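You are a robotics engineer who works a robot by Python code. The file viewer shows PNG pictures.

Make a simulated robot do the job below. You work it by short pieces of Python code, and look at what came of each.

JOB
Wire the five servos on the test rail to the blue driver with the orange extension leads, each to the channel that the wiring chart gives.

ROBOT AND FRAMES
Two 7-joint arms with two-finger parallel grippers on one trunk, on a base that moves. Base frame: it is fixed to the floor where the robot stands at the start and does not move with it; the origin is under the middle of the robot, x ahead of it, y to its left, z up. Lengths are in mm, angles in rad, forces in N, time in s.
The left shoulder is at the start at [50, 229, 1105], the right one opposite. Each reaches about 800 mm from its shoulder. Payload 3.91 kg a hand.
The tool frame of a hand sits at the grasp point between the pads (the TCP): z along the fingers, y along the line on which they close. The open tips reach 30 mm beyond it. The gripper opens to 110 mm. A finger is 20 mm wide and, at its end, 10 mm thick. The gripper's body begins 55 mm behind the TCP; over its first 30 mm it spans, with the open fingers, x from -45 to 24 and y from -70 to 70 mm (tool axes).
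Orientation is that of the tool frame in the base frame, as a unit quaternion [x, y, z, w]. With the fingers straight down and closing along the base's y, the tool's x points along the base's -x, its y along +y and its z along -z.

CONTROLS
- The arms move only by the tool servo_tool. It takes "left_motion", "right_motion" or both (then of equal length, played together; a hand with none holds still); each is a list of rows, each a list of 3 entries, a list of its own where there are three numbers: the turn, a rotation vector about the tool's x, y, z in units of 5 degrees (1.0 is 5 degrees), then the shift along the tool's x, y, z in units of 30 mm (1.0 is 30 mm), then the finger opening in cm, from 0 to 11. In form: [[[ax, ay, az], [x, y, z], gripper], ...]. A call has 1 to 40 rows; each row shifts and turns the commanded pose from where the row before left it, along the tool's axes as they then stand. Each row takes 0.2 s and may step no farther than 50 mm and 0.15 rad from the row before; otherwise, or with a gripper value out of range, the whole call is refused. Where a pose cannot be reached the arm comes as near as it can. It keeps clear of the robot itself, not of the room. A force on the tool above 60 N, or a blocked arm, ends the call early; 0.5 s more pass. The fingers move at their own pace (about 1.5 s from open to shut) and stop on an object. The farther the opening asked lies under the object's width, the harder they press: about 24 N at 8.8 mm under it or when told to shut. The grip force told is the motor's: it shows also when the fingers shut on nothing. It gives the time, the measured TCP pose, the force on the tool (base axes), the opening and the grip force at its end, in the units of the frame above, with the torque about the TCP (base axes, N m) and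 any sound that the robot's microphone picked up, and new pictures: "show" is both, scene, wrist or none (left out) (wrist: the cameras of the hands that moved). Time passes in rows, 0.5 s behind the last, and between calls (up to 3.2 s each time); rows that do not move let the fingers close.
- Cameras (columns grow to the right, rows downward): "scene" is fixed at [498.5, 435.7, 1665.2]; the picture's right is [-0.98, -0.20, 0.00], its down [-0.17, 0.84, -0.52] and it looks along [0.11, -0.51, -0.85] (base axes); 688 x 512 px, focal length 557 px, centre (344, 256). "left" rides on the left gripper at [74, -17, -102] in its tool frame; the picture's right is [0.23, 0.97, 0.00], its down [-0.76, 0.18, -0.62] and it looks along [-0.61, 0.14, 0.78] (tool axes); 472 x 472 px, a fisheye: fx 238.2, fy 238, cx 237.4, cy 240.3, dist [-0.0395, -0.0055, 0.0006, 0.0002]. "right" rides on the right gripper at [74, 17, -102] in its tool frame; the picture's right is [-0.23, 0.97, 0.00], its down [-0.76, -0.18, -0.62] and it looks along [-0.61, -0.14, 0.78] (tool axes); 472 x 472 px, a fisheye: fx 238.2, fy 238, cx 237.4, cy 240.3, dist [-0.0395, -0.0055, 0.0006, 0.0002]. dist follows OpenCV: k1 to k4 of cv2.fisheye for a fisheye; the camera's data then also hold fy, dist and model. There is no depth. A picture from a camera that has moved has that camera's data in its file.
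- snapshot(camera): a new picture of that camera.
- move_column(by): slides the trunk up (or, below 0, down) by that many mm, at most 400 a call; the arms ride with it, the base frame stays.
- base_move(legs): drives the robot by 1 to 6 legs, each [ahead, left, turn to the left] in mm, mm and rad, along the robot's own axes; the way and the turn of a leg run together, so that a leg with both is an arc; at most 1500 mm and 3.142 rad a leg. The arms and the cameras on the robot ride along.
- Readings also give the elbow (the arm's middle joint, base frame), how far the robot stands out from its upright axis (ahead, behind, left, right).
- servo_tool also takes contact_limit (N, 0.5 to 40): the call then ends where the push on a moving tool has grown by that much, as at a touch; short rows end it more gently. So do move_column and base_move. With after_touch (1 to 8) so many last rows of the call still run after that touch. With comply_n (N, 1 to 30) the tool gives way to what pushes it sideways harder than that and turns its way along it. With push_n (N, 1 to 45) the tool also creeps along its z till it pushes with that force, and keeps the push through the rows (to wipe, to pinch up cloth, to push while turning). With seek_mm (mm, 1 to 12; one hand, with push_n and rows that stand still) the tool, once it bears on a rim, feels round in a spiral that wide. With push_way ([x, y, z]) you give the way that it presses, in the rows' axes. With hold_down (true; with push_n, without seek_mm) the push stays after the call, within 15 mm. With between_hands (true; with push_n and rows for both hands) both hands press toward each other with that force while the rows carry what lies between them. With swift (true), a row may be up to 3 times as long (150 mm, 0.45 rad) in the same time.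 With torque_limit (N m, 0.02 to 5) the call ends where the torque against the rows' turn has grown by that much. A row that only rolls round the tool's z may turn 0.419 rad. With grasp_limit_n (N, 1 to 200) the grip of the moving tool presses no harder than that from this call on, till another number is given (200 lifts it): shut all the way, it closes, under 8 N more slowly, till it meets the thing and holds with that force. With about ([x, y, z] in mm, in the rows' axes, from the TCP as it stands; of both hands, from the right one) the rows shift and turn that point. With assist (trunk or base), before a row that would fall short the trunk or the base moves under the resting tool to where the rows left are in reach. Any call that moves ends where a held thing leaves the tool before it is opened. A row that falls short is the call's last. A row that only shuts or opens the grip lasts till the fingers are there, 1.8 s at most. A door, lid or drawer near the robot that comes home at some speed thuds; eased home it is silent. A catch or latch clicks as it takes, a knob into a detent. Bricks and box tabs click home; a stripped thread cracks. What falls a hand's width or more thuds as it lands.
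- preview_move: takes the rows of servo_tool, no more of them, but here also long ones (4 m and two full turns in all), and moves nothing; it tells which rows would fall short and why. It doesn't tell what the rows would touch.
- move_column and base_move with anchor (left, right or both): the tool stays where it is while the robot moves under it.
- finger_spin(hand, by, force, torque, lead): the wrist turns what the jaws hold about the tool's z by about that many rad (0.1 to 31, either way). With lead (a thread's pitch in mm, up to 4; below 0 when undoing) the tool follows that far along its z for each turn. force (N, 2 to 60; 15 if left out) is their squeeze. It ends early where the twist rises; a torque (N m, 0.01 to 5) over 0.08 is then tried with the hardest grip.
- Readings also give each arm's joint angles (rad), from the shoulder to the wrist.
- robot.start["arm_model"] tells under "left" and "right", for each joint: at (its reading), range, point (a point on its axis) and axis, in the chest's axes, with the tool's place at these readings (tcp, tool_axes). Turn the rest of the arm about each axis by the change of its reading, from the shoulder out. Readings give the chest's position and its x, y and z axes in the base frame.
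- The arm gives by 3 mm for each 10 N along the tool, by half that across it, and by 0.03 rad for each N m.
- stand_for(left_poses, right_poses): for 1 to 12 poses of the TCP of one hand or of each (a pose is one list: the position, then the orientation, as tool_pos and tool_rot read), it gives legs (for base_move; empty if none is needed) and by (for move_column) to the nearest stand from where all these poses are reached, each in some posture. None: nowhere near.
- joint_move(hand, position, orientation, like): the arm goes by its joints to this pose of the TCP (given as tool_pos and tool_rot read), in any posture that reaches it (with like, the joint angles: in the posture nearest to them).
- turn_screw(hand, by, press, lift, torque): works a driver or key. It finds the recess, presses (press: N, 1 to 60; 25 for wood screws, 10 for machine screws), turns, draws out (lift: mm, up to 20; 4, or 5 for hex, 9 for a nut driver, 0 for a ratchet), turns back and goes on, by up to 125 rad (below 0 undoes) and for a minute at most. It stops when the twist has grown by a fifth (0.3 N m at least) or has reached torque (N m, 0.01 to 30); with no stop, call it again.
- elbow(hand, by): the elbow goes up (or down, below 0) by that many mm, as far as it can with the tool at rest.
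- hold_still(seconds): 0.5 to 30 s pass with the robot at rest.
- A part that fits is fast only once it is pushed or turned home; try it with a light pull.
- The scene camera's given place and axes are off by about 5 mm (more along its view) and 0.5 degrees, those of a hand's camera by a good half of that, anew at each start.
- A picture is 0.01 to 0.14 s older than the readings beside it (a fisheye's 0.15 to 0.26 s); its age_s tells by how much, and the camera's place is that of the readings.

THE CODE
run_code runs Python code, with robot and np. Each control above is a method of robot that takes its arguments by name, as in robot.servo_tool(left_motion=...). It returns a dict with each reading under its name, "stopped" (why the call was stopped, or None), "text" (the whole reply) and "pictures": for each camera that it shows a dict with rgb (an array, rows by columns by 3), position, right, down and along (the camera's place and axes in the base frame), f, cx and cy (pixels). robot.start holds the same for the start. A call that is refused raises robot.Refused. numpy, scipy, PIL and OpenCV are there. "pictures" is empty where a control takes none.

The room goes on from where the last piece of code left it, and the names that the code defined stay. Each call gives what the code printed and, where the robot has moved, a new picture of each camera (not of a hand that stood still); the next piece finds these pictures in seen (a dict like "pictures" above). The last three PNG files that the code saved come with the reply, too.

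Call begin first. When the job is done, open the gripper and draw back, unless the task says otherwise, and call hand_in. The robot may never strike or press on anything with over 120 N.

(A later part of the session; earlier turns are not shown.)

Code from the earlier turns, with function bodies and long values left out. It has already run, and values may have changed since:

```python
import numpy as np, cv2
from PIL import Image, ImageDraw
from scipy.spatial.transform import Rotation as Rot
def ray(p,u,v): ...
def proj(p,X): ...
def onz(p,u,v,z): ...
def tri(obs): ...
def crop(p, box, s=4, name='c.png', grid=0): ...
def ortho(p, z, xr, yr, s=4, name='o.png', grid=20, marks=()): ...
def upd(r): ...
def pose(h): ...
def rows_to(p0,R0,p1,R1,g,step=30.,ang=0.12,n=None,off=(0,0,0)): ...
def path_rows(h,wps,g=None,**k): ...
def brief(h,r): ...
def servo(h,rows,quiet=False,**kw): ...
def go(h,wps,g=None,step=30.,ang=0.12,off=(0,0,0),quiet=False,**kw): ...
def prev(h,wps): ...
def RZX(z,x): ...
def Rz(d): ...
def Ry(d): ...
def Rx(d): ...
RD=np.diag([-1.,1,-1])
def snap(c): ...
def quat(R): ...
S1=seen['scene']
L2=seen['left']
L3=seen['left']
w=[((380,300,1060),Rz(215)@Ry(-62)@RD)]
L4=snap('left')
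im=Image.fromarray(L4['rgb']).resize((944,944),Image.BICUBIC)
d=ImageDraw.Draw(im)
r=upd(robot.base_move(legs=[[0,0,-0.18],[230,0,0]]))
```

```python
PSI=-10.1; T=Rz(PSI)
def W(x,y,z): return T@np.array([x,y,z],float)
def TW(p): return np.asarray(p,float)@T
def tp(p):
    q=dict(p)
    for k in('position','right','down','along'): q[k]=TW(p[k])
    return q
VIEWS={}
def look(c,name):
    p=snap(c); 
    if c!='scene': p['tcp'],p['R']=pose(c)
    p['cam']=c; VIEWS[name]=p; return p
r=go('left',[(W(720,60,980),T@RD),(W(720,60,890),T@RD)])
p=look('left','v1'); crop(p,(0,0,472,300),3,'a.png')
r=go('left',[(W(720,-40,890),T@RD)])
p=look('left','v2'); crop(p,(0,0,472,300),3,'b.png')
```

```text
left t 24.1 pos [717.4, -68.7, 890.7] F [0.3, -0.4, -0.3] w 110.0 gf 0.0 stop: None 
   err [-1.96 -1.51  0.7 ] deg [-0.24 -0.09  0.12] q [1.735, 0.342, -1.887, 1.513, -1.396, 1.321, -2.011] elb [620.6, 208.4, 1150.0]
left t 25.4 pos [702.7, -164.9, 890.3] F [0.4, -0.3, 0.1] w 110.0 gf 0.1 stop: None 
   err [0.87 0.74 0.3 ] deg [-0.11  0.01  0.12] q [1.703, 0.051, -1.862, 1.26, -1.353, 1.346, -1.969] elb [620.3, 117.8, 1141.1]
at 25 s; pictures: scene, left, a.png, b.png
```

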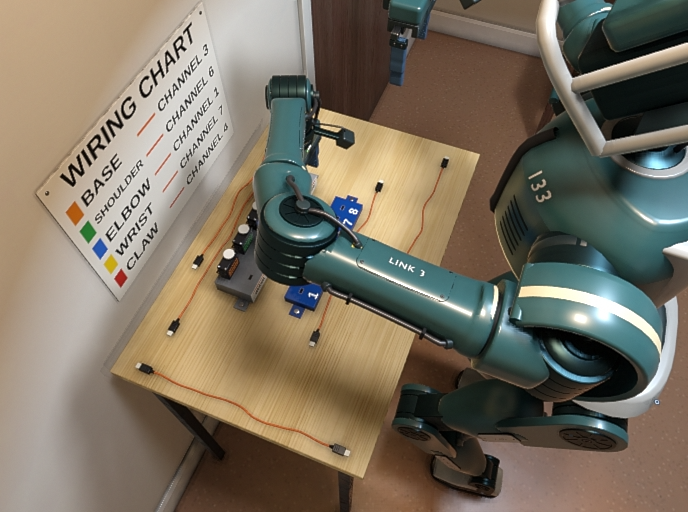

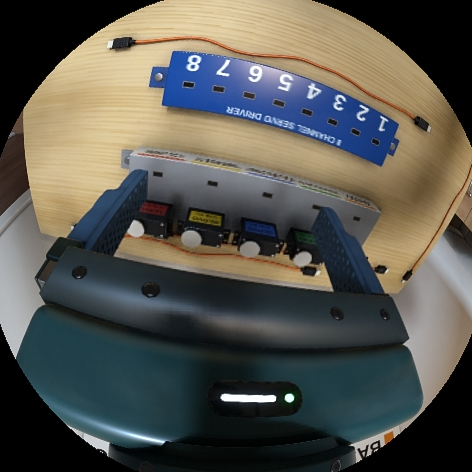

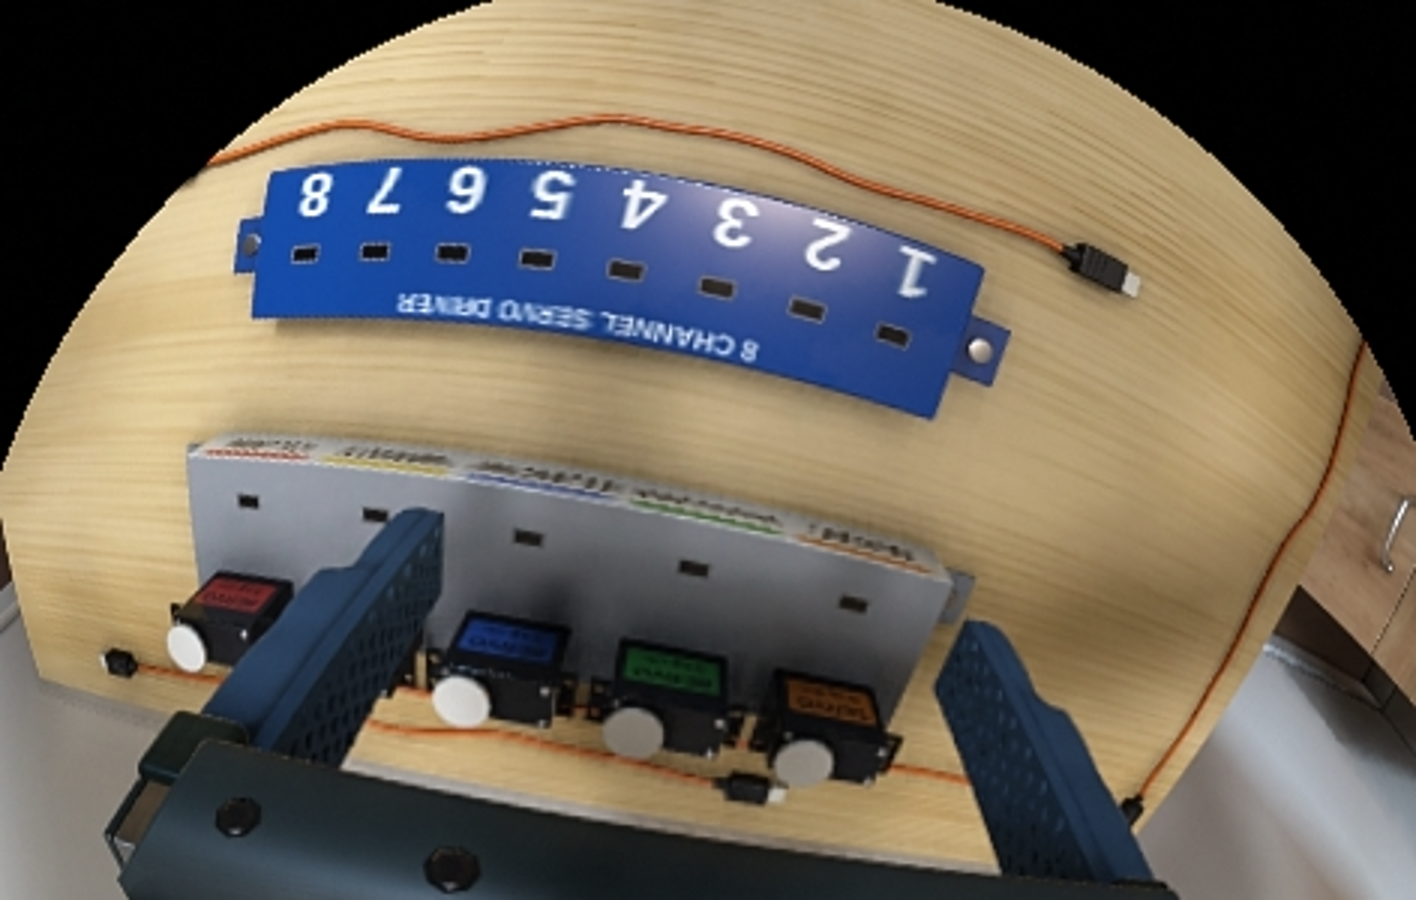

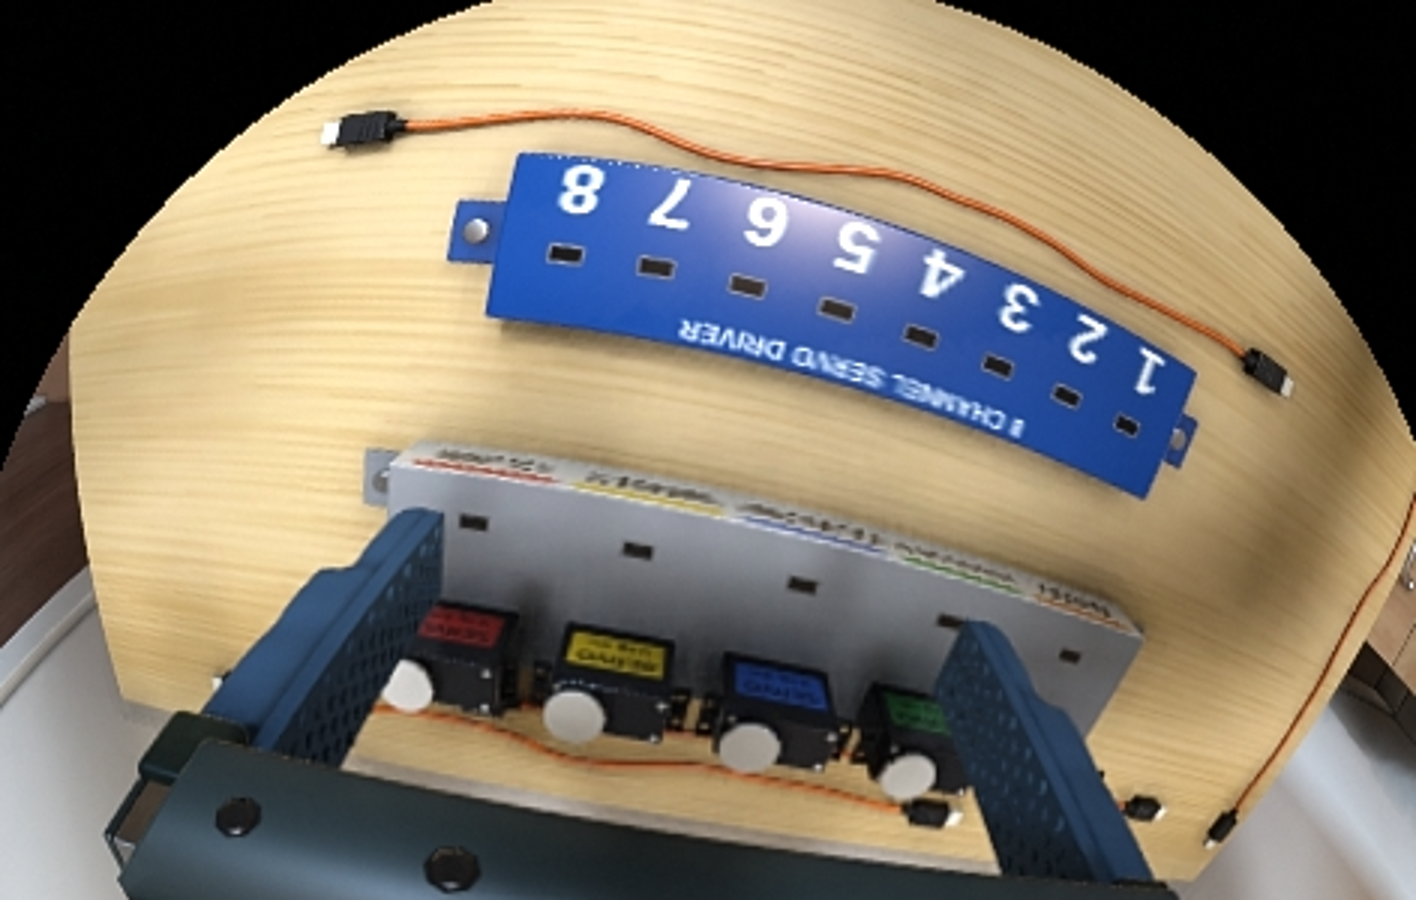

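```python
def c3(u,v): return ((u+.5)/3-.5,(v+.5)/3-.5)
v1,v2=VIEWS['v1'],VIEWS['v2']
a1=[(893,335),(807,309),(716,287),(625,270),(537,259),(453,253),(374,251),(304,254),(853,604),(694,568),(528,538),(374,514),(248,501)]
a2=[(1127,425),(1067,395),(997,365),(921,336),(837,309),(747,285),(656,266),(566,253),(1070,655),(950,621),(802,584),(637,550),(473,522)]
SO=[]
for a,b in zip(a1,a2):
    X,e=tri([(v1,*c3(*a)),(v2,*c3(*b))]); SO.append(TW(X)); print(TW(X),e)
SO=np.array(SO)
for nm,pos,R in [('v3',(780,30,900),T@RD),('v4',(740,90,890),T@Rz(-40)@RD),('v5',(720,0,900),T@Rz(-85)@RD),('v6',(740,20,880),T@Rz(-20)@Ry(-25)@RD),('v7',(740,40,890),T@Rz(45)@RD),('v8',(740,60,900),T@Rz(90)@RD),('v9',(700,120,870),T@Rz(10)@Ry(-15)@RD)]:
    r=go('left',[(W(*pos),R)]); robot.hold_still(seconds=0.5); upd(robot.hold_still(seconds=0.5)); look('left',nm)
def sheet(names,name='a.png',cols=4,box=(0,0,472,300),s=1):
    ims=[crop(VIEWS[n],box,s,None) for n in names]; w,h=ims[0].size
    im=Image.new('RGB',(w*cols,h*((len(ims)+cols-1)//cols)))
    for i,a in enumerate(ims): im.paste(a,(i%cols*w,i//cols*h))
    im.save(name)
sheet(['v%d'%i for i in range(3,10)],cols=3)
```

```text
[654.67 103.32 757.03] [0.4, 0.4]
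[654.56  74.03 757.26] [0.31, 0.31]
[654.72  44.61 756.76] [0.36, 0.36]
[654.66  15.54 757.4 ] [0.34, 0.34]
[654.79 -13.39 756.44] [0.28, 0.28]
[654.82 -42.87 755.38] [0.19, 0.19]
[654.59 -72.03 757.04] [0.22, 0.22]
[ 654.69 -100.92  757.7 ] [0.12, 0.12]
[750.5  117.93 768.41] [0.28, 0.28]
[750.39  59.54 768.45] [0.39, 0.39]
[750.76   0.83 767.95] [0.21, 0.21]
[749.87 -57.81 769.6 ] [0.57, 0.57]
[ 750.56 -116.29  768.62] [0.4, 0.4]
left t 26.7 pos [775.6, -105.8, 899.9] F [-0.1, 0.5, -0.2] w 110.0 gf 0.1 stop: None 
   err [ 2.43  1.45 -0.1 ] deg [ 0.48  0.19 -0.34] q [1.689, 0.148, -1.854, 1.101, -1.344, 1.398, -2.229] elb [622.5, 146.7, 1139.5]
left t 29.4 pos [745.0, -42.6, 890.0] F [0.4, -0.3, 0.3] w 110.0 gf 0.1 stop: None 
   err [ 0.68 -1.43  0.  ] deg [-0.46  0.09 -0.06] q [1.73, 0.401, -1.876, 1.464, -1.391, 1.342, -2.817] elb [620.9, 225.3, 1142.2]
left t 31.6 pos [730.6, -71.0, 892.9] F [0.4, 0.4, -0.1] w 110.0 gf 0.1 stop: None 
   err [21.76 55.26 -7.1 ] deg [-0.09 -0.24 29.44] q [1.566, 0.354, -1.618, 1.45, -1.573, 1.52, -3.011] elb [625.2, 211.9, 1097.5]
left t 34.6 pos [731.5, -110.6, 878.9] F [0.0, 0.4, -0.3] w 110.0 gf 0.1 stop: None 
   err [-0.54 -0.52 -1.1 ] deg [-0.28 -0.03  0.24] q [1.499, 0.408, -1.634, 1.724, -2.026, 1.255, -2.086] elb [620.0, 228.3, 1080.1]
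left t 38.3 pos [735.1, -90.5, 890.6] F [0.0, 0.1, -0.3] w 110.0 gf 0.0 stop: None 
   err [-0.45 -0.11  0.6 ] deg [ 0.33  0.1  -0.24] q [1.475, 0.279, -1.489, 1.361, -1.672, 1.614, -1.279] elb [623.4, 184.9, 1071.1]
left t 41.0 pos [740.1, -70.1, 900.1] F [0.1, -0.3, 0.2] w 110.0 gf 0.1 stop: None 
   err [1.05 0.6  0.1 ] deg [-0.23  0.1  -0.04] q [1.47, 0.342, -1.454, 1.407, -1.674, 1.635, -0.513] elb [623.2, 204.9, 1070.0]
left t 44.8 pos [710.3, -4.9, 870.1] F [-0.8, 0.2, -1.4] w 110.0 gf 0.1 stop: None 
   err [ 0.1  -0.28  0.1 ] deg [ 0.07  0.07 -0.47] q [1.497, 0.618, -1.63, 1.878, -1.92, 1.463, -1.681] elb [605.9, 290.3, 1080.4]
at 46 s; pictures: scene, left, a.png
```

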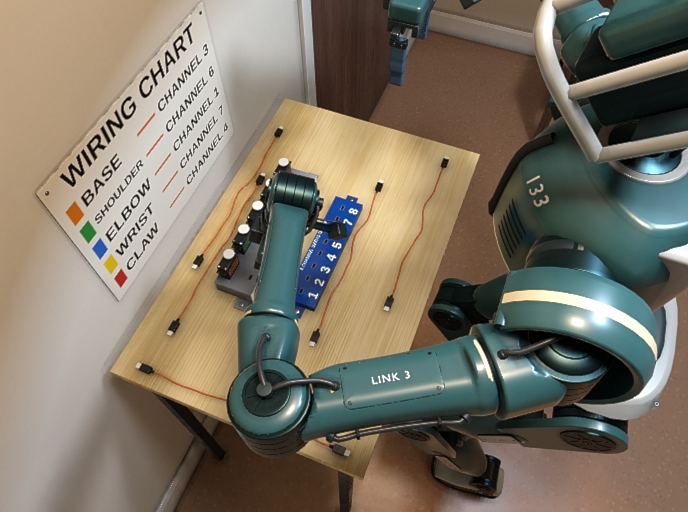

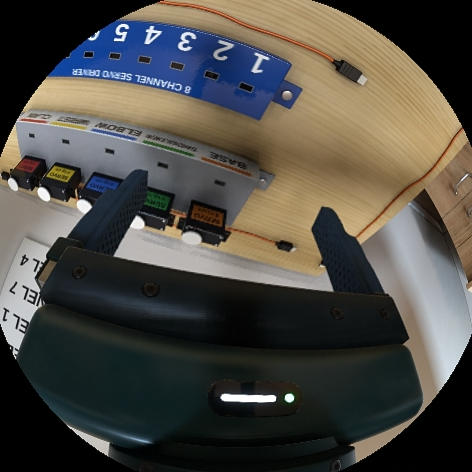

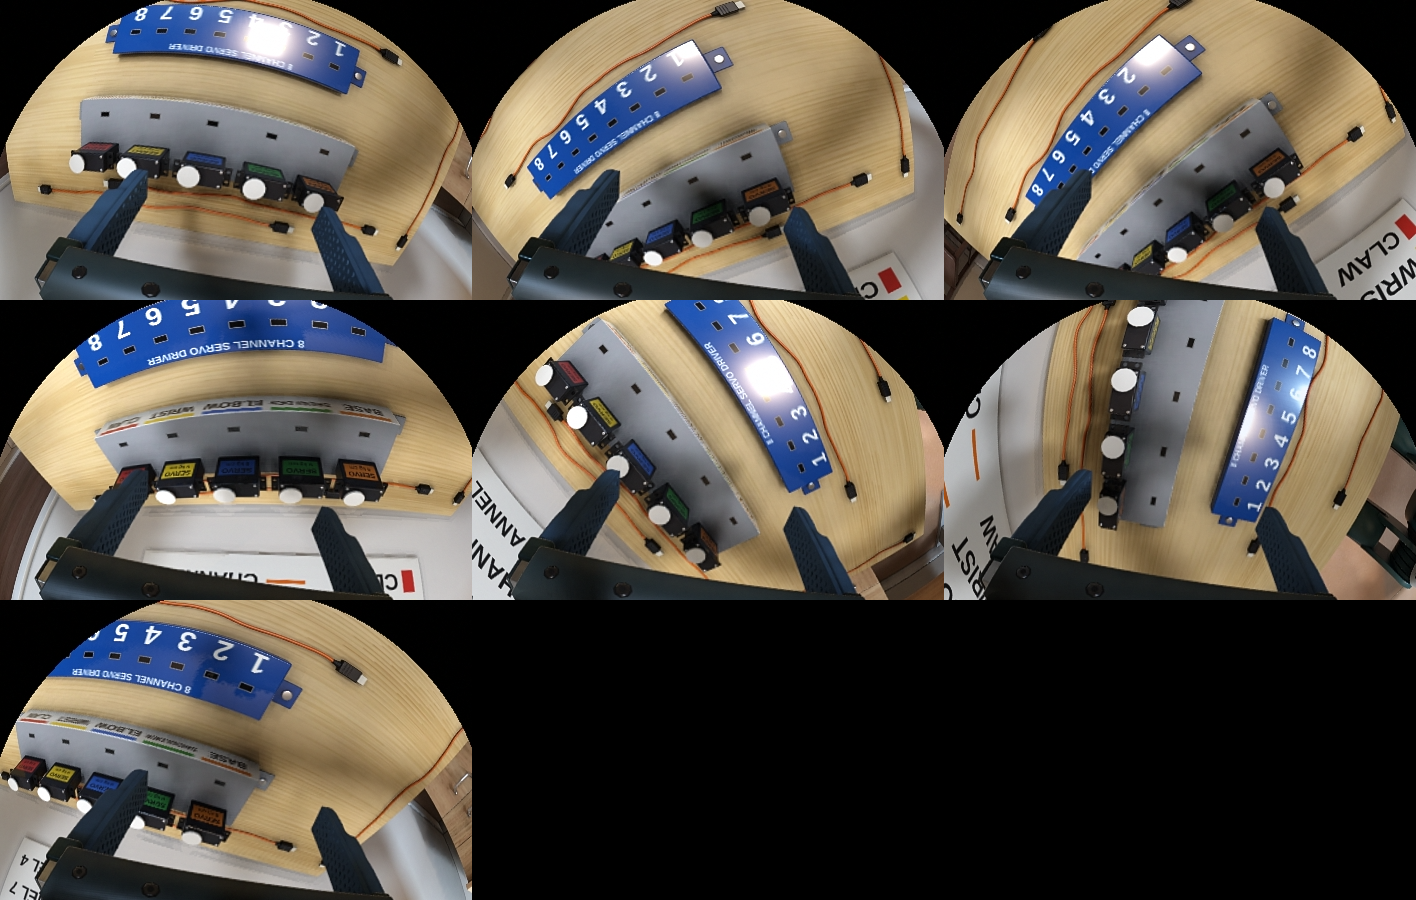

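```python
lib3=r'''
from scipy.optimize import least_squares
def patch(p,c,half=(12,14),s=6):
    xs=c[0]+half[0]-(np.arange(int(2*half[0]*s))+.5)/s; ys=c[1]+half[1]-(np.arange(int(2*half[1]*s))+.5)/s
    Y,X=np.meshgrid(ys,xs); Pn=np.stack([X,Y,np.full_like(X,c[2])],-1)@T.T
    uv=proj(p,Pn).astype(np.float32)
    return cv2.remap(p['rgb'],uv[...,0],uv[...,1],cv2.INTER_CUBIC),xs,ys
def findsock(p,c,s=6,half=(11,14)):
    uv=proj(p,W(*c))
    if np.hypot(uv[0]-p['cx'],uv[1]-p['cy'])>235 or uv.min()<6 or uv.max()>465: return None
    a,xs,ys=patch(p,c,half,s); g=a.max(2).astype(np.float32)
    t=np.ones((10*s,16*s),np.float32); t[int(2.5*s):int(7.5*s),int(3*s):int(13*s)]=0; t=cv2.GaussianBlur(t,(0,0),0.6*s)
    m=cv2.matchTemplate(g,t,cv2.TM_CCOEFF_NORMED); i,j=np.unravel_index(m.argmax(),m.shape)
    if i in(0,m.shape[0]-1) or j in (0,m.shape[1]-1): return None
    di=.5*(m[i-1,j]-m[i+1,j])/(m[i-1,j]-2*m[i,j]+m[i+1,j]); dj=.5*(m[i,j-1]-m[i,j+1])/(m[i,j-1]-2*m[i,j]+m[i,j+1])
    x=c[0]+half[0]-(i+di+5*s)/s; y=c[1]+half[1]-(j+dj+8*s)/s
    return proj(p,W(x,y,c[2])),m.max(),np.array([x,y])
def mount(p):
    R=p['R']; return R.T@(p['position']-p['tcp']), R.T@np.stack([p['right'],p['down'],p['along']],1)
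CAL={'left':np.zeros(6),'right':np.zeros(6),'scene':np.zeros(6)}
def cal(p,x=None):
    if p.get('cal'): p=p['raw']
    x=CAL[p['cam']] if x is None else x
    C=np.stack([p['right'],p['down'],p['along']],1); q=dict(p)
    q['position']=p['position']+C@x[:3]; C2=C@Rot.from_rotvec(x[3:6]/1000).as_matrix()
    q['right'],q['down'],q['along']=C2.T; q['cal']=True; q['raw']=p
    return q
'''
open('lib3.py','w').write(lib3); exec(lib3)
SO0=np.array([(654.7,103.3-29.2*i,757) for i in range(8)]+[(750.5,118-58.55*i,768.5) for i in range(5)])
names=['v%d'%i for i in range(1,10)]
OBS=[]
for n in names:
    p=VIEWS[n]; print(n,mount(p)[0], end=' ')
    for k,c in enumerate(SO0):
        f=findsock(p,c)
        if f and f[1]>0.8: OBS.append((n,k,f[0])); print(k,(f[2]-c[:2]).round(1),end=' ')
    print()
```

```text
v1 [ 76.08 -17.37 -99.61] 0 [-0.4 -0.1] 1 [-0.4  0. ] 2 [-0.3 -0.1] 3 [-0.3 -0. ] 4 [-0.3  0.1] 5 [-0.3  0. ] 6 [-0.2  0.1] 7 [-0.2  0.1] 8 [-0.3 -0.2] 9 [-0.3 -0.2] 10 [-0.2 -0.1] 11 [-0.3 -0.2] 12 [-0.2 -0. ] 
v2 [ 75.16 -16.68 -99.98] 0 [ 0.6 -0.1] 1 [0.6 0.1] 2 [ 0.5 -0. ] 3 [ 0.5 -0. ] 4 [0.5 0. ] 5 [ 0.5 -0.1] 6 [ 0.5 -0.2] 7 [ 0.5 -0.1] 8 [ 0.7 -0. ] 9 [0.8 0.2] 10 [0.8 0.1] 11 [0.8 0. ] 12 [ 0.8 -0.1] 
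v3 [ 75.7  -16.99 -99.83] 0 [-0.3  0.5] 1 [-0.1  1.2] 4 [ 0.1 -0.2] 5 [ 0.  -0.1] 6 [ 0.4 -0.2] 7 [ 0.2 -0.2] 8 [-0.1  0.6] 9 [0.1 0.5] 10 [0.2 0.3] 11 [0.4 0.2] 12 [ 0.5 -0.1] 
v4 [  75.89  -17.99 -101.33] 0 [1.2 2.9] 1 [0.8 3.1] 2 [0.8 2.9] 3 [0.8 2.7] 4 [0.8 2.6] 5 [0.8 2.4] 6 [0.8 2.1] 7 [0.8 1.9] 8 [1.4 3.3] 9 [1.6 2.8] 10 [1.4 2.6] 11 [1.4 2.2] 
v5 [ 74.58 -17.8  -99.09] 1 [0.4 4.9] 2 [0.3 4.9] 3 [0.3 5.1] 4 [0.3 5.1] 5 [0.2 5.3] 8 [0.2 5. ] 9 [0.1 5. ] 10 [0.  5.4] 11 [-0.   5.3] 12 [0.  5.5] 
v6 [  76.26  -18.5  -101.03] 1 [-1.3  1.5] 2 [-1.5  1.6] 3 [-1.2  2. ] 4 [-1.2  2.2] 5 [-1.2  2.4] 6 [-1.2  2.7] 7 [-1.1  3. ] 8 [-2.4  0.9] 9 [-2.3  1.5] 10 [-2.2  2.1] 11 [-2.1  2.7] 12 [-2.   3.1] 
v7 [ 74.23 -16.31 -99.53] 0 [ 3.6 -2.2] 1 [ 3.5 -2. ] 2 [ 3.5 -1.8] 5 [ 3.3 -2.3] 6 [ 3.2 -2. ] 8 [ 3.7 -2.3] 9 [ 3.6 -2.2] 10 [ 3.5 -1.9] 11 [ 3.5 -1.9] 12 [ 3.3 -1.9] 
v8 [ 74.93 -15.73 -99.69] 
v9 [ 75.22 -16.82 -99.82] 0 [ 1.5 -0.9] 1 [ 1.4 -0.6] 2 [ 1.5 -0.6] 3 [ 1.5 -0.5] 4 [ 1.5 -0.3] 8 [ 1.3 -1.4] 9 [ 1.1 -0.9] 10 [ 1.2 -0.6] 11 [ 1.2 -0.4] 12 [ 1.3 -0.2]
at 46 s; pictures: none, as the robot has not moved
```

```python
def sockets(x):
    # driver: x,y,z,pitch,yaw ; rail: x,y,z,pitch,yaw
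    d=[(x[0]+np.sin(x[4]/1000)*x[3]*(3.5-i),x[1]+x[3]*(3.5-i),x[2]) for i in range(8)]
    r=[(x[5]+np.sin(x[9]/1000)*x[8]*(2-i),x[6]+x[8]*(2-i),x[7]) for i in range(5)]
    return np.array(d+r)
xs0=np.array([654.7,1.1,757,29.2,0,750.5,0.9,768.5,58.55,0])
m0,C0=mount(VIEWS['v3'])
def viaTCP(p):
    q=dict(p); q['position']=p['tcp']+p['R']@m0; q['right'],q['down'],q['along']=(p['R']@C0).T; return q
def fit(OBS,f):
    def res(x):
        S=sockets(x[6:])@T.T; cams={n:cal(f(VIEWS[n]),x[:6]) for n in set(o[0] for o in OBS)}
        return np.concatenate([proj(cams[n],S[k])-uv for n,k,uv in OBS])
    s=least_squares(res,np.r_[np.zeros(6),xs0],loss='soft_l1',f_scale=0.5)
    e=res(s.x).reshape(-1,2)
    print('rms',e.std(),s.x)
    for n in sorted(set(o[0] for o in OBS)): 
        ee=e[[o[0]==n for o in OBS]]; print('  ',n,ee.mean(0),ee.std(0))
    return s.x
xa=fit(OBS,lambda p:p); xb=fit(OBS,viaTCP)
```

```text
rms 0.4462904742661713 [  1.81   1.76   4.92  -2.26  -3.15   4.35 659.55   4.2  755.07  29.13   6.49 755.05   3.6  766.82  58.34   5.97]
   v1 [-0.05  0.93] [0.16 0.14]
   v2 [ 0.5  -0.25] [0.07 0.11]
   v3 [-0.39  0.08] [0.35 0.15]
   v4 [-0.03 -0.89] [0.19 0.19]
   v5 [-0.08  0.41] [0.08 0.11]
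   v6 [-0.04  0.2 ] [0.1  0.15]
   v7 [-0.17 -0.05] [0.17 0.13]
   v9 [ 0.16 -0.45] [0.21 0.07]
rms 0.560787119345448 [ -0.55   3.07   4.01  -8.41   3.47   9.23 661.36   3.79 756.24  29.11   4.37 756.62   3.53 768.76  58.24   6.5 ]
   v1 [0.52 0.14] [0.23 0.08]
   v2 [0.81 0.42] [0.44 0.18]
   v3 [-0.81 -0.2 ] [0.43 0.11]
   v4 [-0.31 -0.77] [0.21 0.17]
   v5 [0.26 0.62] [0.12 0.23]
   v6 [-0.61  0.12] [0.19 0.15]
   v7 [-0.55 -0.1 ] [0.33 0.24]
   v9 [ 0.41 -0.41] [0.34 0.14]
at 46 s; pictures: none, as the robot has not moved
```

```python
CAL['left']=xa[:6]; SK=sockets(xa[6:])
def detect(names,SK,th=0.8):
    O=[]
    for n in names:
        p=cal(VIEWS[n])
        for k,c in enumerate(SK):
            f=findsock(p,c)
            if f and f[1]>th: O.append((n,k,f[0]))
    return O
OBS=detect(names,SK); xa=fit(OBS,lambda p:p); CAL['left']=xa[:6]; SK=sockets(xa[6:])
def ok(h,wps,g=None):
    rows,p,R=path_rows(h,wps,g,step=45,ang=0.14)
    if len(rows)>40: rows,p,R=path_rows(h,wps,g,step=100,ang=0.3)
    t=robot.preview_move(**{h+'_motion':rows})['text']
    if 'every row is in reach' not in t: print('PREVIEW:',t); return False
    return True
def mv(h,wps,**k):
    if not ok(h,wps): raise RuntimeError('not in reach')
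    return go(h,wps,**k)
def settle(): return upd(robot.hold_still(seconds=0.5))
mv('left',[(W(640,260,1000),T@RD)])
i=0
for pos,R in [((720,-60,960),RD),((720,-60,890),RD),((730,20,890),RD),((770,-30,895),Rz(10)@RD),((740,-70,890),Rz(35)@RD),((740,-20,880),Rz(20)@Ry(-25)@RD),((740,-40,890),Rz(-45)@RD),((740,-60,900),Rz(-90)@RD),((700,-120,870),Rz(-10)@Ry(-15)@RD)]:
    mv('right',[(W(*pos),T@R)],quiet=True); settle(); look('right','r%d'%i); i+=1
sheet(['r%d'%i for i in range(9)],cols=3)
```

```text
rms 0.4503115621662316 [  1.81   2.54   5.19  -0.02  -3.12   4.74 659.77   4.25 755.34  29.15   5.43 755.2    3.75 767.18  58.29   5.7 ]
   v1 [-0.09  0.94] [0.19 0.08]
   v2 [ 0.51 -0.25] [0.11 0.05]
   v3 [-0.42  0.08] [0.34 0.12]
   v4 [ 0.   -0.92] [0.16 0.18]
   v5 [0.   0.34] [0.11 0.17]
   v6 [-0.01  0.19] [0.1  0.09]
   v7 [-0.32 -0.08] [0.24 0.17]
   v8 [0.09 0.19] [0.35 0.41]
   v9 [ 0.1  -0.46] [0.2  0.12]
left t 47.7 pos [674.7, 144.5, 1000.6] F [0.2, -0.5, 0.7] w 110.0 gf 0.1 stop: None 
   err [-0.98  0.76  0.6 ] deg [-0.33  0.14  0.  ] q [1.702, 1.054, -1.429, 1.967, -1.407, 1.775, -2.203] elb [525.5, 401.2, 1124.5]
at 68 s; pictures: scene, right, left, a.png
```

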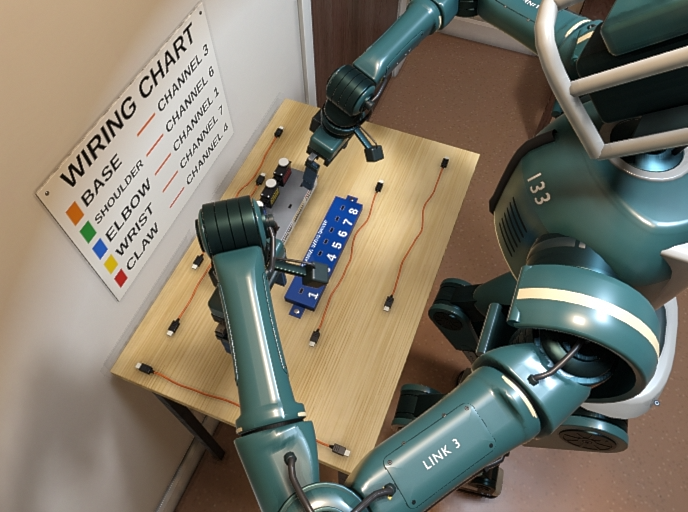

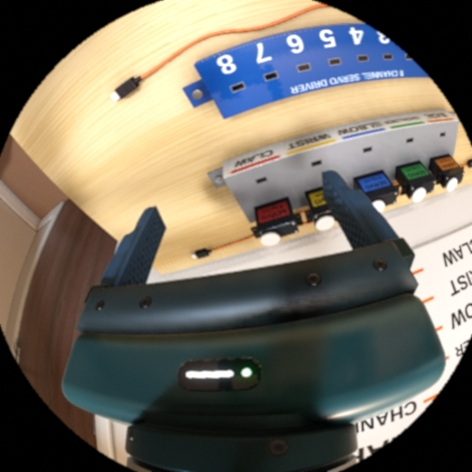

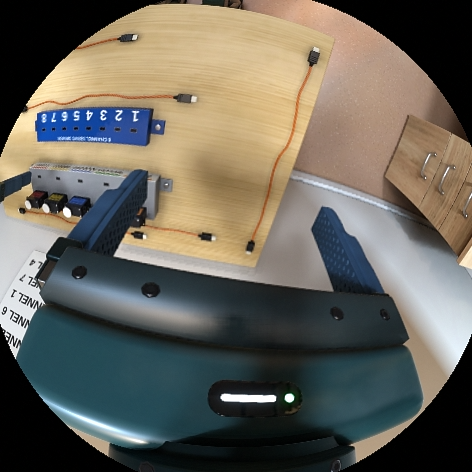

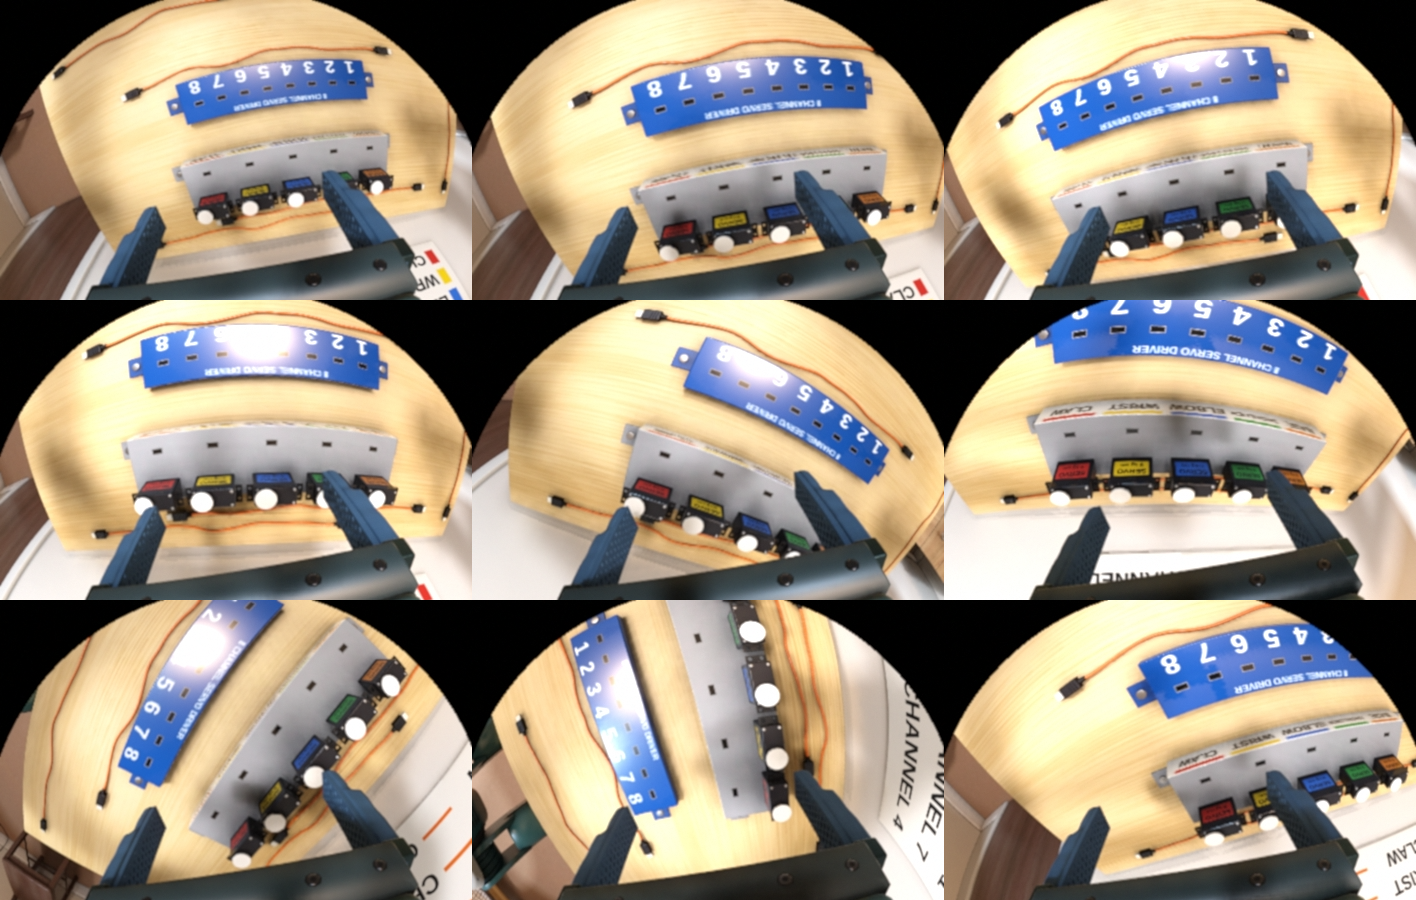

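```python
rn=['r%d'%i for i in range(9)]
OR=detect(rn,SK,0.7); print(len(OR)); xr=fit(OR,lambda p:p); CAL['right']=xr[:6]
OR=detect(rn,sockets(xr[6:]),0.75); print(len(OR)); xr=fit(OR,lambda p:p); CAL['right']=xr[:6]
# joint
def resj(x):
    S=sockets(x[12:])@T.T; out=[]
    for O,xx in((OBS,x[:6]),(OR,x[6:12])):
        cams={n:cal(VIEWS[n],xx) for n in set(o[0] for o in O)}
        out+= [proj(cams[n],S[k])-uv for n,k,uv in O]
    return np.concatenate(out)
s=least_squares(resj,np.r_[xa[:6],xr[:6],xa[6:]],loss='soft_l1',f_scale=0.5); print(s.x,resj(s.x).std()); xj=s.x
for n in rn: print(mount(VIEWS[n])[0])
```

```text
105
rms 0.6066376473320773 [ -2.38  -1.05  -3.03 -17.3    6.68   4.56 663.47   3.96 757.4   29.02   4.91 757.99   3.43 770.66  57.94   6.22]
   r0 [0.7  0.13] [0.13 0.07]
   r1 [-0.53 -0.57] [0.13 0.14]
   r2 [-0.9   0.81] [0.36 0.54]
   r3 [-0.22  0.1 ] [0.31 0.13]
   r4 [0.75 0.21] [0.41 0.18]
   r5 [0.67 0.01] [0.51 0.3 ]
   r6 [ 0.07 -0.12] [0.57 0.48]
   r7 [ 0.24 -0.33] [0.33 0.34]
   r8 [-0.73 -0.09] [0.16 0.25]
104
rms 0.5991432903513704 [ -2.36  -0.96  -3.02 -17.22   6.65   4.44 663.53   3.97 757.34  29.03   4.86 757.99   3.4  770.77  57.92   6.14]
   r0 [0.71 0.13] [0.13 0.07]
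   r1 [-0.53 -0.57] [0.13 0.14]
   r2 [-0.88  0.8 ] [0.33 0.54]
   r3 [-0.21  0.1 ] [0.31 0.13]
   r4 [0.72 0.2 ] [0.41 0.18]
   r5 [0.66 0.01] [0.51 0.3 ]
   r6 [ 0.11 -0.14] [0.55 0.48]
   r7 [ 0.22 -0.35] [0.26 0.34]
   r8 [-0.73 -0.08] [0.17 0.23]
[  1.83   3.79   5.42   1.06  -1.32  -1.82  -2.51  -2.96  -5.11 -20.31   7.8   -3.55 660.84   3.63 756.    29.16  -0.99 756.27   3.78 768.56  58.33  -2.43] 0.7983352332185468
[  72.19   15.71 -102.3 ]
[  71.17   15.58 -101.86]
[  71.83   18.03 -102.24]
[  71.07   16.11 -102.93]
[  74.4    14.43 -101.65]
[  71.46   15.24 -101.99]
[  71.35   16.91 -102.38]
[  72.82   18.41 -104.56]
[  71.31   16.97 -102.6 ]
at 68 s; pictures: none, as the robot has not moved
```

```python
SKH={'left':sockets(xa[6:]),'right':sockets(xr[6:])}
Rh=T@RZX((0.3,1,0),(-1,0,0))
print(ok('right',[(W(600,-100,930),T@RD),(W(560,-40,880),Rh)]))
```

```text
True
at 68 s; pictures: scene
```

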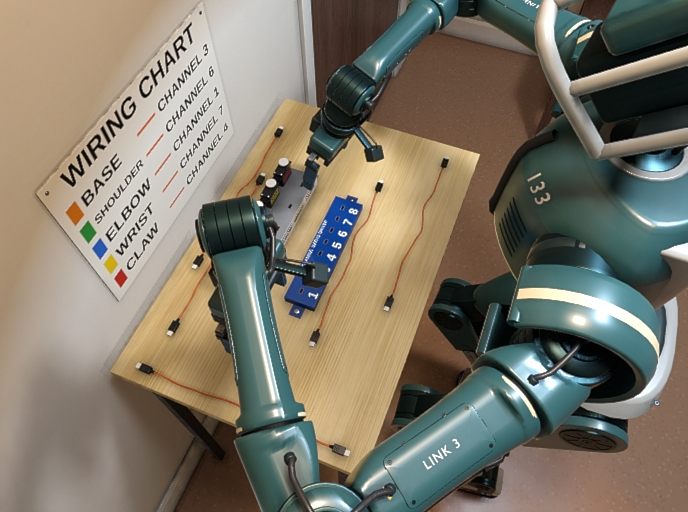

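```python
Rh=T@RZX((0.3,1,0),(-1,0,0))
mv('right',[(W(600,-100,930),T@RD),(W(560,-40,890),Rh)],g=1.2)
mv('left',[(W(650,50,960),T@RD),(W(645,20,920),T@RD)])
settle(); p=cal(look('left','f1'))
def toolview(p,h,plane,val,ar,br,s=6,name='a.png',grid=10,pr=None):
    # plane 'y': picture right = tool z, up = tool x ; plane 'x': right = tool z, up = tool y
    t,R=pr or pose(h)
    A=ar[0]+(np.arange(int((ar[1]-ar[0])*s))+.5)/s; B=br[1]-(np.arange(int((br[1]-br[0])*s))+.5)/s
    a,b=np.meshgrid(A,B); v=np.full_like(a,val)
    Pn=np.stack([b,v,a] if plane=='y' else [v,b,a],-1)@R.T+t
    uv=proj(p,Pn).astype(np.float32); im=Image.fromarray(cv2.remap(p['rgb'],uv[...,0],uv[...,1],cv2.INTER_CUBIC)); d=ImageDraw.Draw(im)
    for x in np.arange(np.ceil(ar[0]/grid)*grid,ar[1],grid):
        d.text(((x-ar[0])*s-6,2),'%d'%x,fill=(255,0,0))
        for y in np.arange(np.ceil(br[0]/grid)*grid,br[1],grid):
            u=(x-ar[0])*s; w=(br[1]-y)*s; d.line([u-2,w,u+2,w],fill=(255,0,255)); d.line([u,w-2,u,w+2],fill=(255,0,255)); d.text((2,w-5),'%d'%y,fill=(255,0,0))
    if name: im.save(name)
    return im
print(pose('right')[1])
toolview(p,'right','y',-10,(-130,50),(-70,90),s=6);
```

```text
right t 72.4 pos [543.6, -137.1, 890.0] F [0.7, 0.4, 0.4] w 11.6 gf 0.1 stop: None 
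   err [-0.71  0.49  0.  ] deg [-0.08 -0.32  0.14] q [0.112, 0.859, -0.742, 2.203, -0.997, 0.353, -3.033] elb [229.7, -502.4, 894.2]
left t 74.9 pos [639.6, -92.8, 918.8] F [0.0, -0.3, 0.2] w 110.0 gf 0.1 stop: None 
   err [ 1.09  0.62 -1.2 ] deg [ 0.32 -0.26  0.23] q [1.599, 0.344, -1.566, 1.754, -1.546, 1.587, -1.724] elb [625.0, 207.7, 1106.5]
[[-0.89 -0.    0.45]
 [ 0.45  0.    0.89]
 [-0.    1.   -0.  ]]
at 75 s; pictures: scene, right, left, a.png
```

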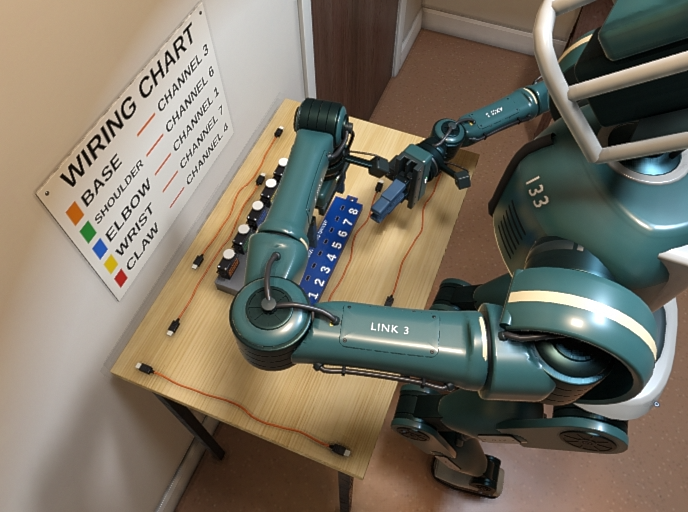

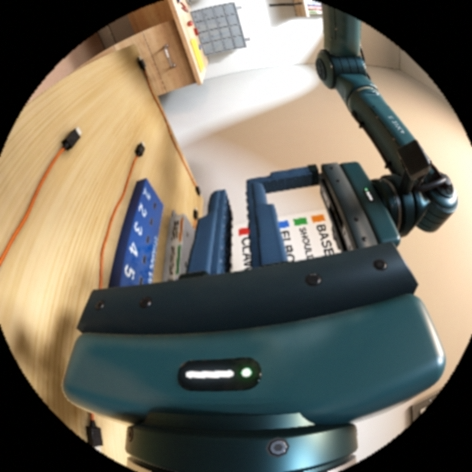

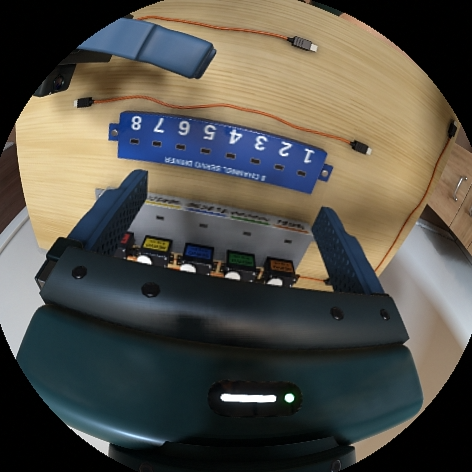

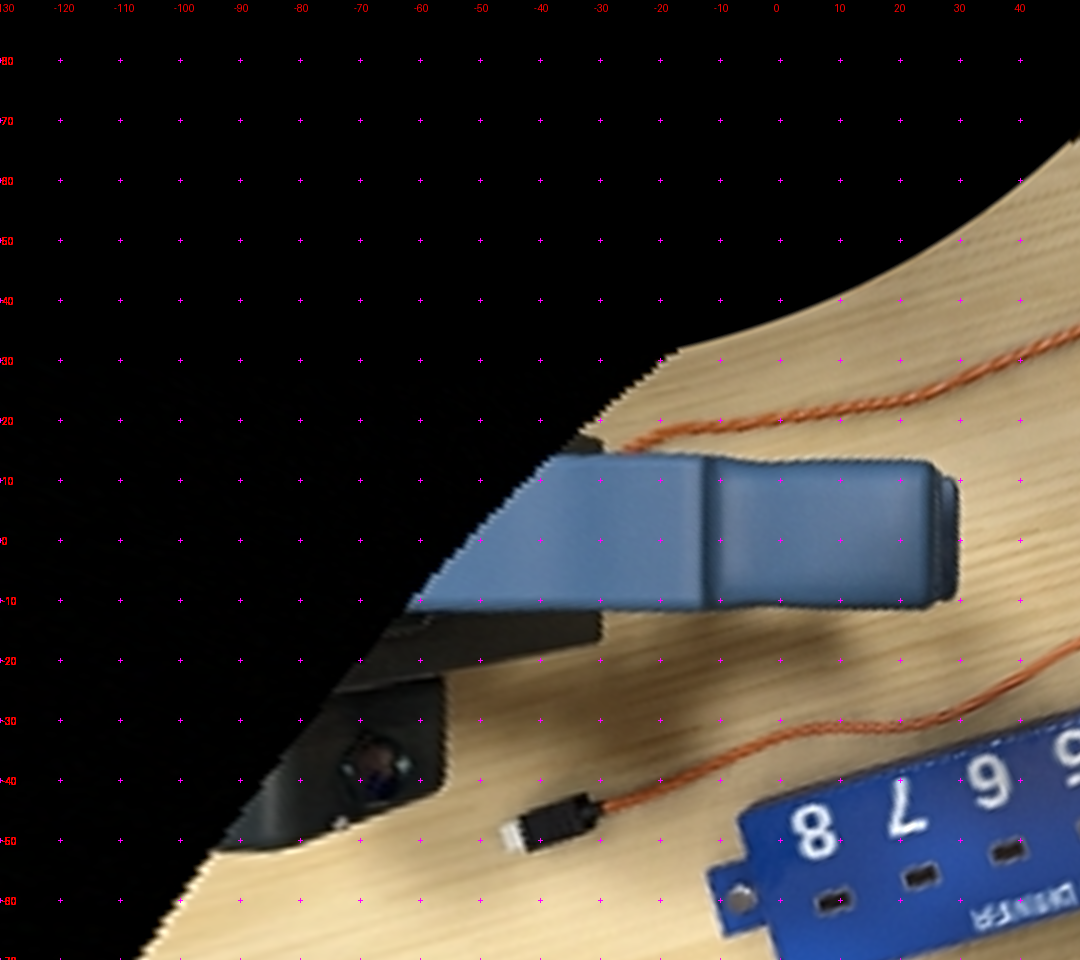

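```python
mv('left',[(W(650,120,950),T@RD)],quiet=True)
mv('right',[(W(580,-160,930),T@RD),(W(560,-260,980),T@RD)])
for nm,pos,R in [('p1',(640,175,810),RD),('p2',(600,130,800),Rz(-45)@RD),('p3',(600,230,800),Rz(70)@RD)]:
    mv('left',[(W(pos[0],pos[1],870),T@R),(W(*pos),T@R)],g=8); settle(); look('left',nm); mv('left',[(W(pos[0],pos[1],870),T@R)],quiet=True)
sheet(['p1','p2','p3'],cols=3)
```

```text
right t 80.7 pos [504.8, -354.8, 979.4] F [-0.3, -0.4, -0.5] w 11.6 gf 0.0 stop: None 
   err [-0.93 -0.62 -0.6 ] deg [ 0.45 -0.15  0.  ] q [1.389, 1.182, -1.117, 2.283, -1.433, 1.826, -2.042] elb [315.6, -574.4, 1087.6]
left t 82.5 pos [662.6, 60.3, 809.7] F [-0.6, 1.0, 0.4] w 80.3 gf 0.1 stop: None 
   err [ 1.83  0.25 -0.3 ] deg [ 0.12  0.1  -0.23] q [1.375, 0.803, -1.688, 1.925, -1.787, 1.381, -1.995] elb [569.5, 337.9, 1058.5]
left t 86.3 pos [614.2, 20.7, 797.8] F [-0.2, 0.0, -0.8] w 80.3 gf 0.1 stop: None 
   err [ 0.7  -2.07 -2.2 ] deg [ 0.05 -0.15 -0.18] q [1.347, 0.698, -1.735, 2.023, -1.868, 1.374, -2.559] elb [589.2, 311.2, 1051.0]
left t 92.1 pos [630.3, 120.8, 801.3] F [0.1, 0.5, 0.4] w 80.3 gf 0.2 stop: None 
   err [-0.74 -0.42  1.3 ] deg [-0.02  0.26 -0.06] q [1.262, 1.025, -1.639, 2.082, -1.873, 1.367, -0.822] elb [527.0, 393.2, 1058.2]
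at 94 s; pictures: scene, right, left, a.png
```

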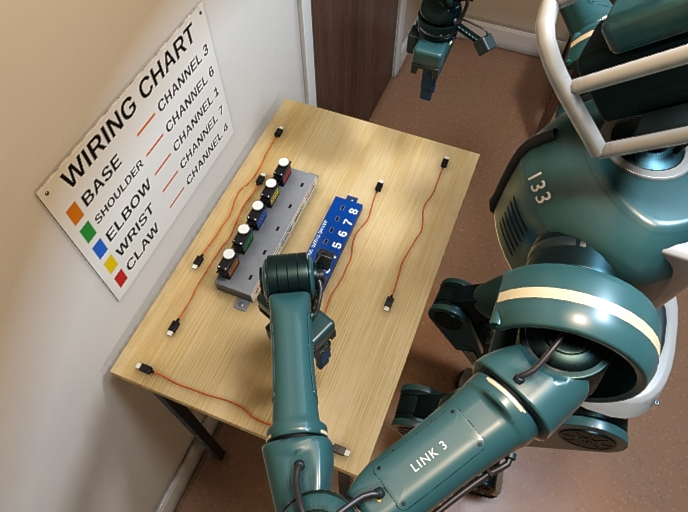

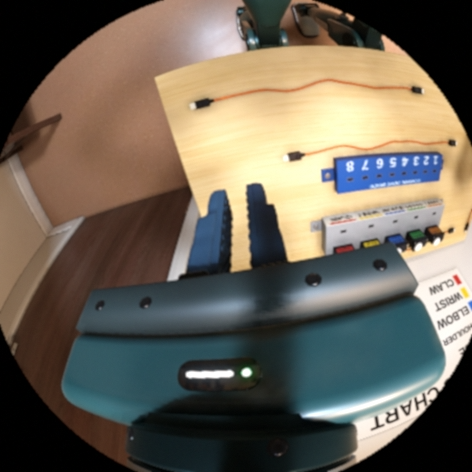

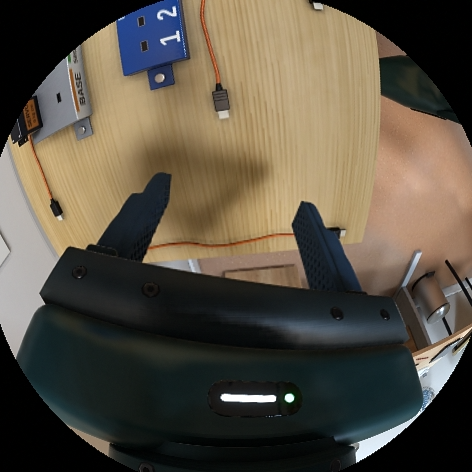

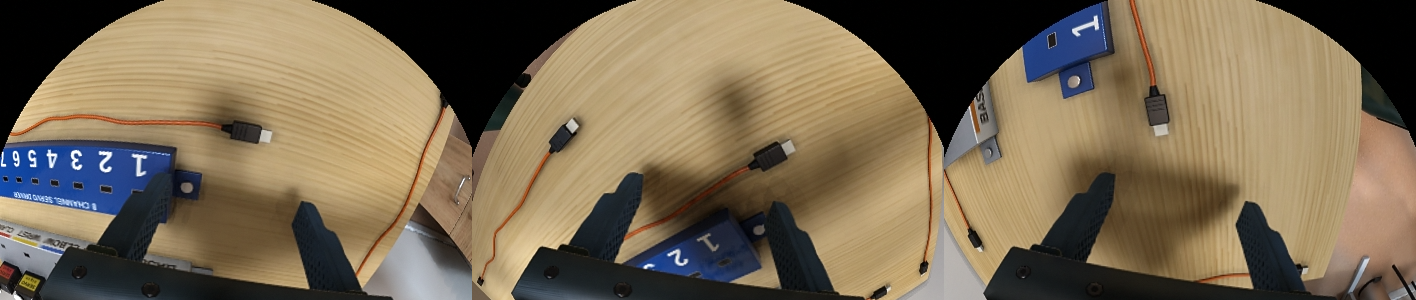

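```python
ims=[crop(VIEWS['p1'],(215,105,280,160),8,None,10),crop(VIEWS['p2'],(268,128,333,183),8,None,10),crop(VIEWS['p3'],(182,83,247,138),8,None,10),crop(VIEWS['p2'],(60,108,125,163),8,None,10)]
def cat(ims,name='a.png',cols=None):
    cols=cols or len(ims); w=max(i.width for i in ims); h=max(i.height for i in ims)
    im=Image.new('RGB',(w*cols,h*((len(ims)+cols-1)//cols)))
    for i,a in enumerate(ims): im.paste(a,(i%cols*w,i//cols*h))
    im.save(name)
cat(ims,cols=2)
def otv(p,z,xr,yr,s=8,name='a.png',grid=10,marks=(),gain=1):
    q=tp(cal(p))
    if gain!=1: q['rgb']=(255*(q['rgb']/255.)**(1/gain)).astype(np.uint8)
    return ortho(q,z,xr,yr,s,name,grid,marks)
cat([otv(VIEWS[n],740,(580,620),(140,200),s=10,name=None,gain=1.5) for n in('p1','p2','p3')],'b.png',2)
cat([otv(VIEWS[n],755.3,(645,675),(90,125),s=14,name=None,gain=1.5) for n in('p1','p3','v1','v9')]+[otv(VIEWS[n],767.2,(740,770),(103,138),s=14,name=None,gain=1.5) for n in('v4','v9')],'c.png',3)
```

```text
at 94 s; pictures: a.png, b.png, c.png
```

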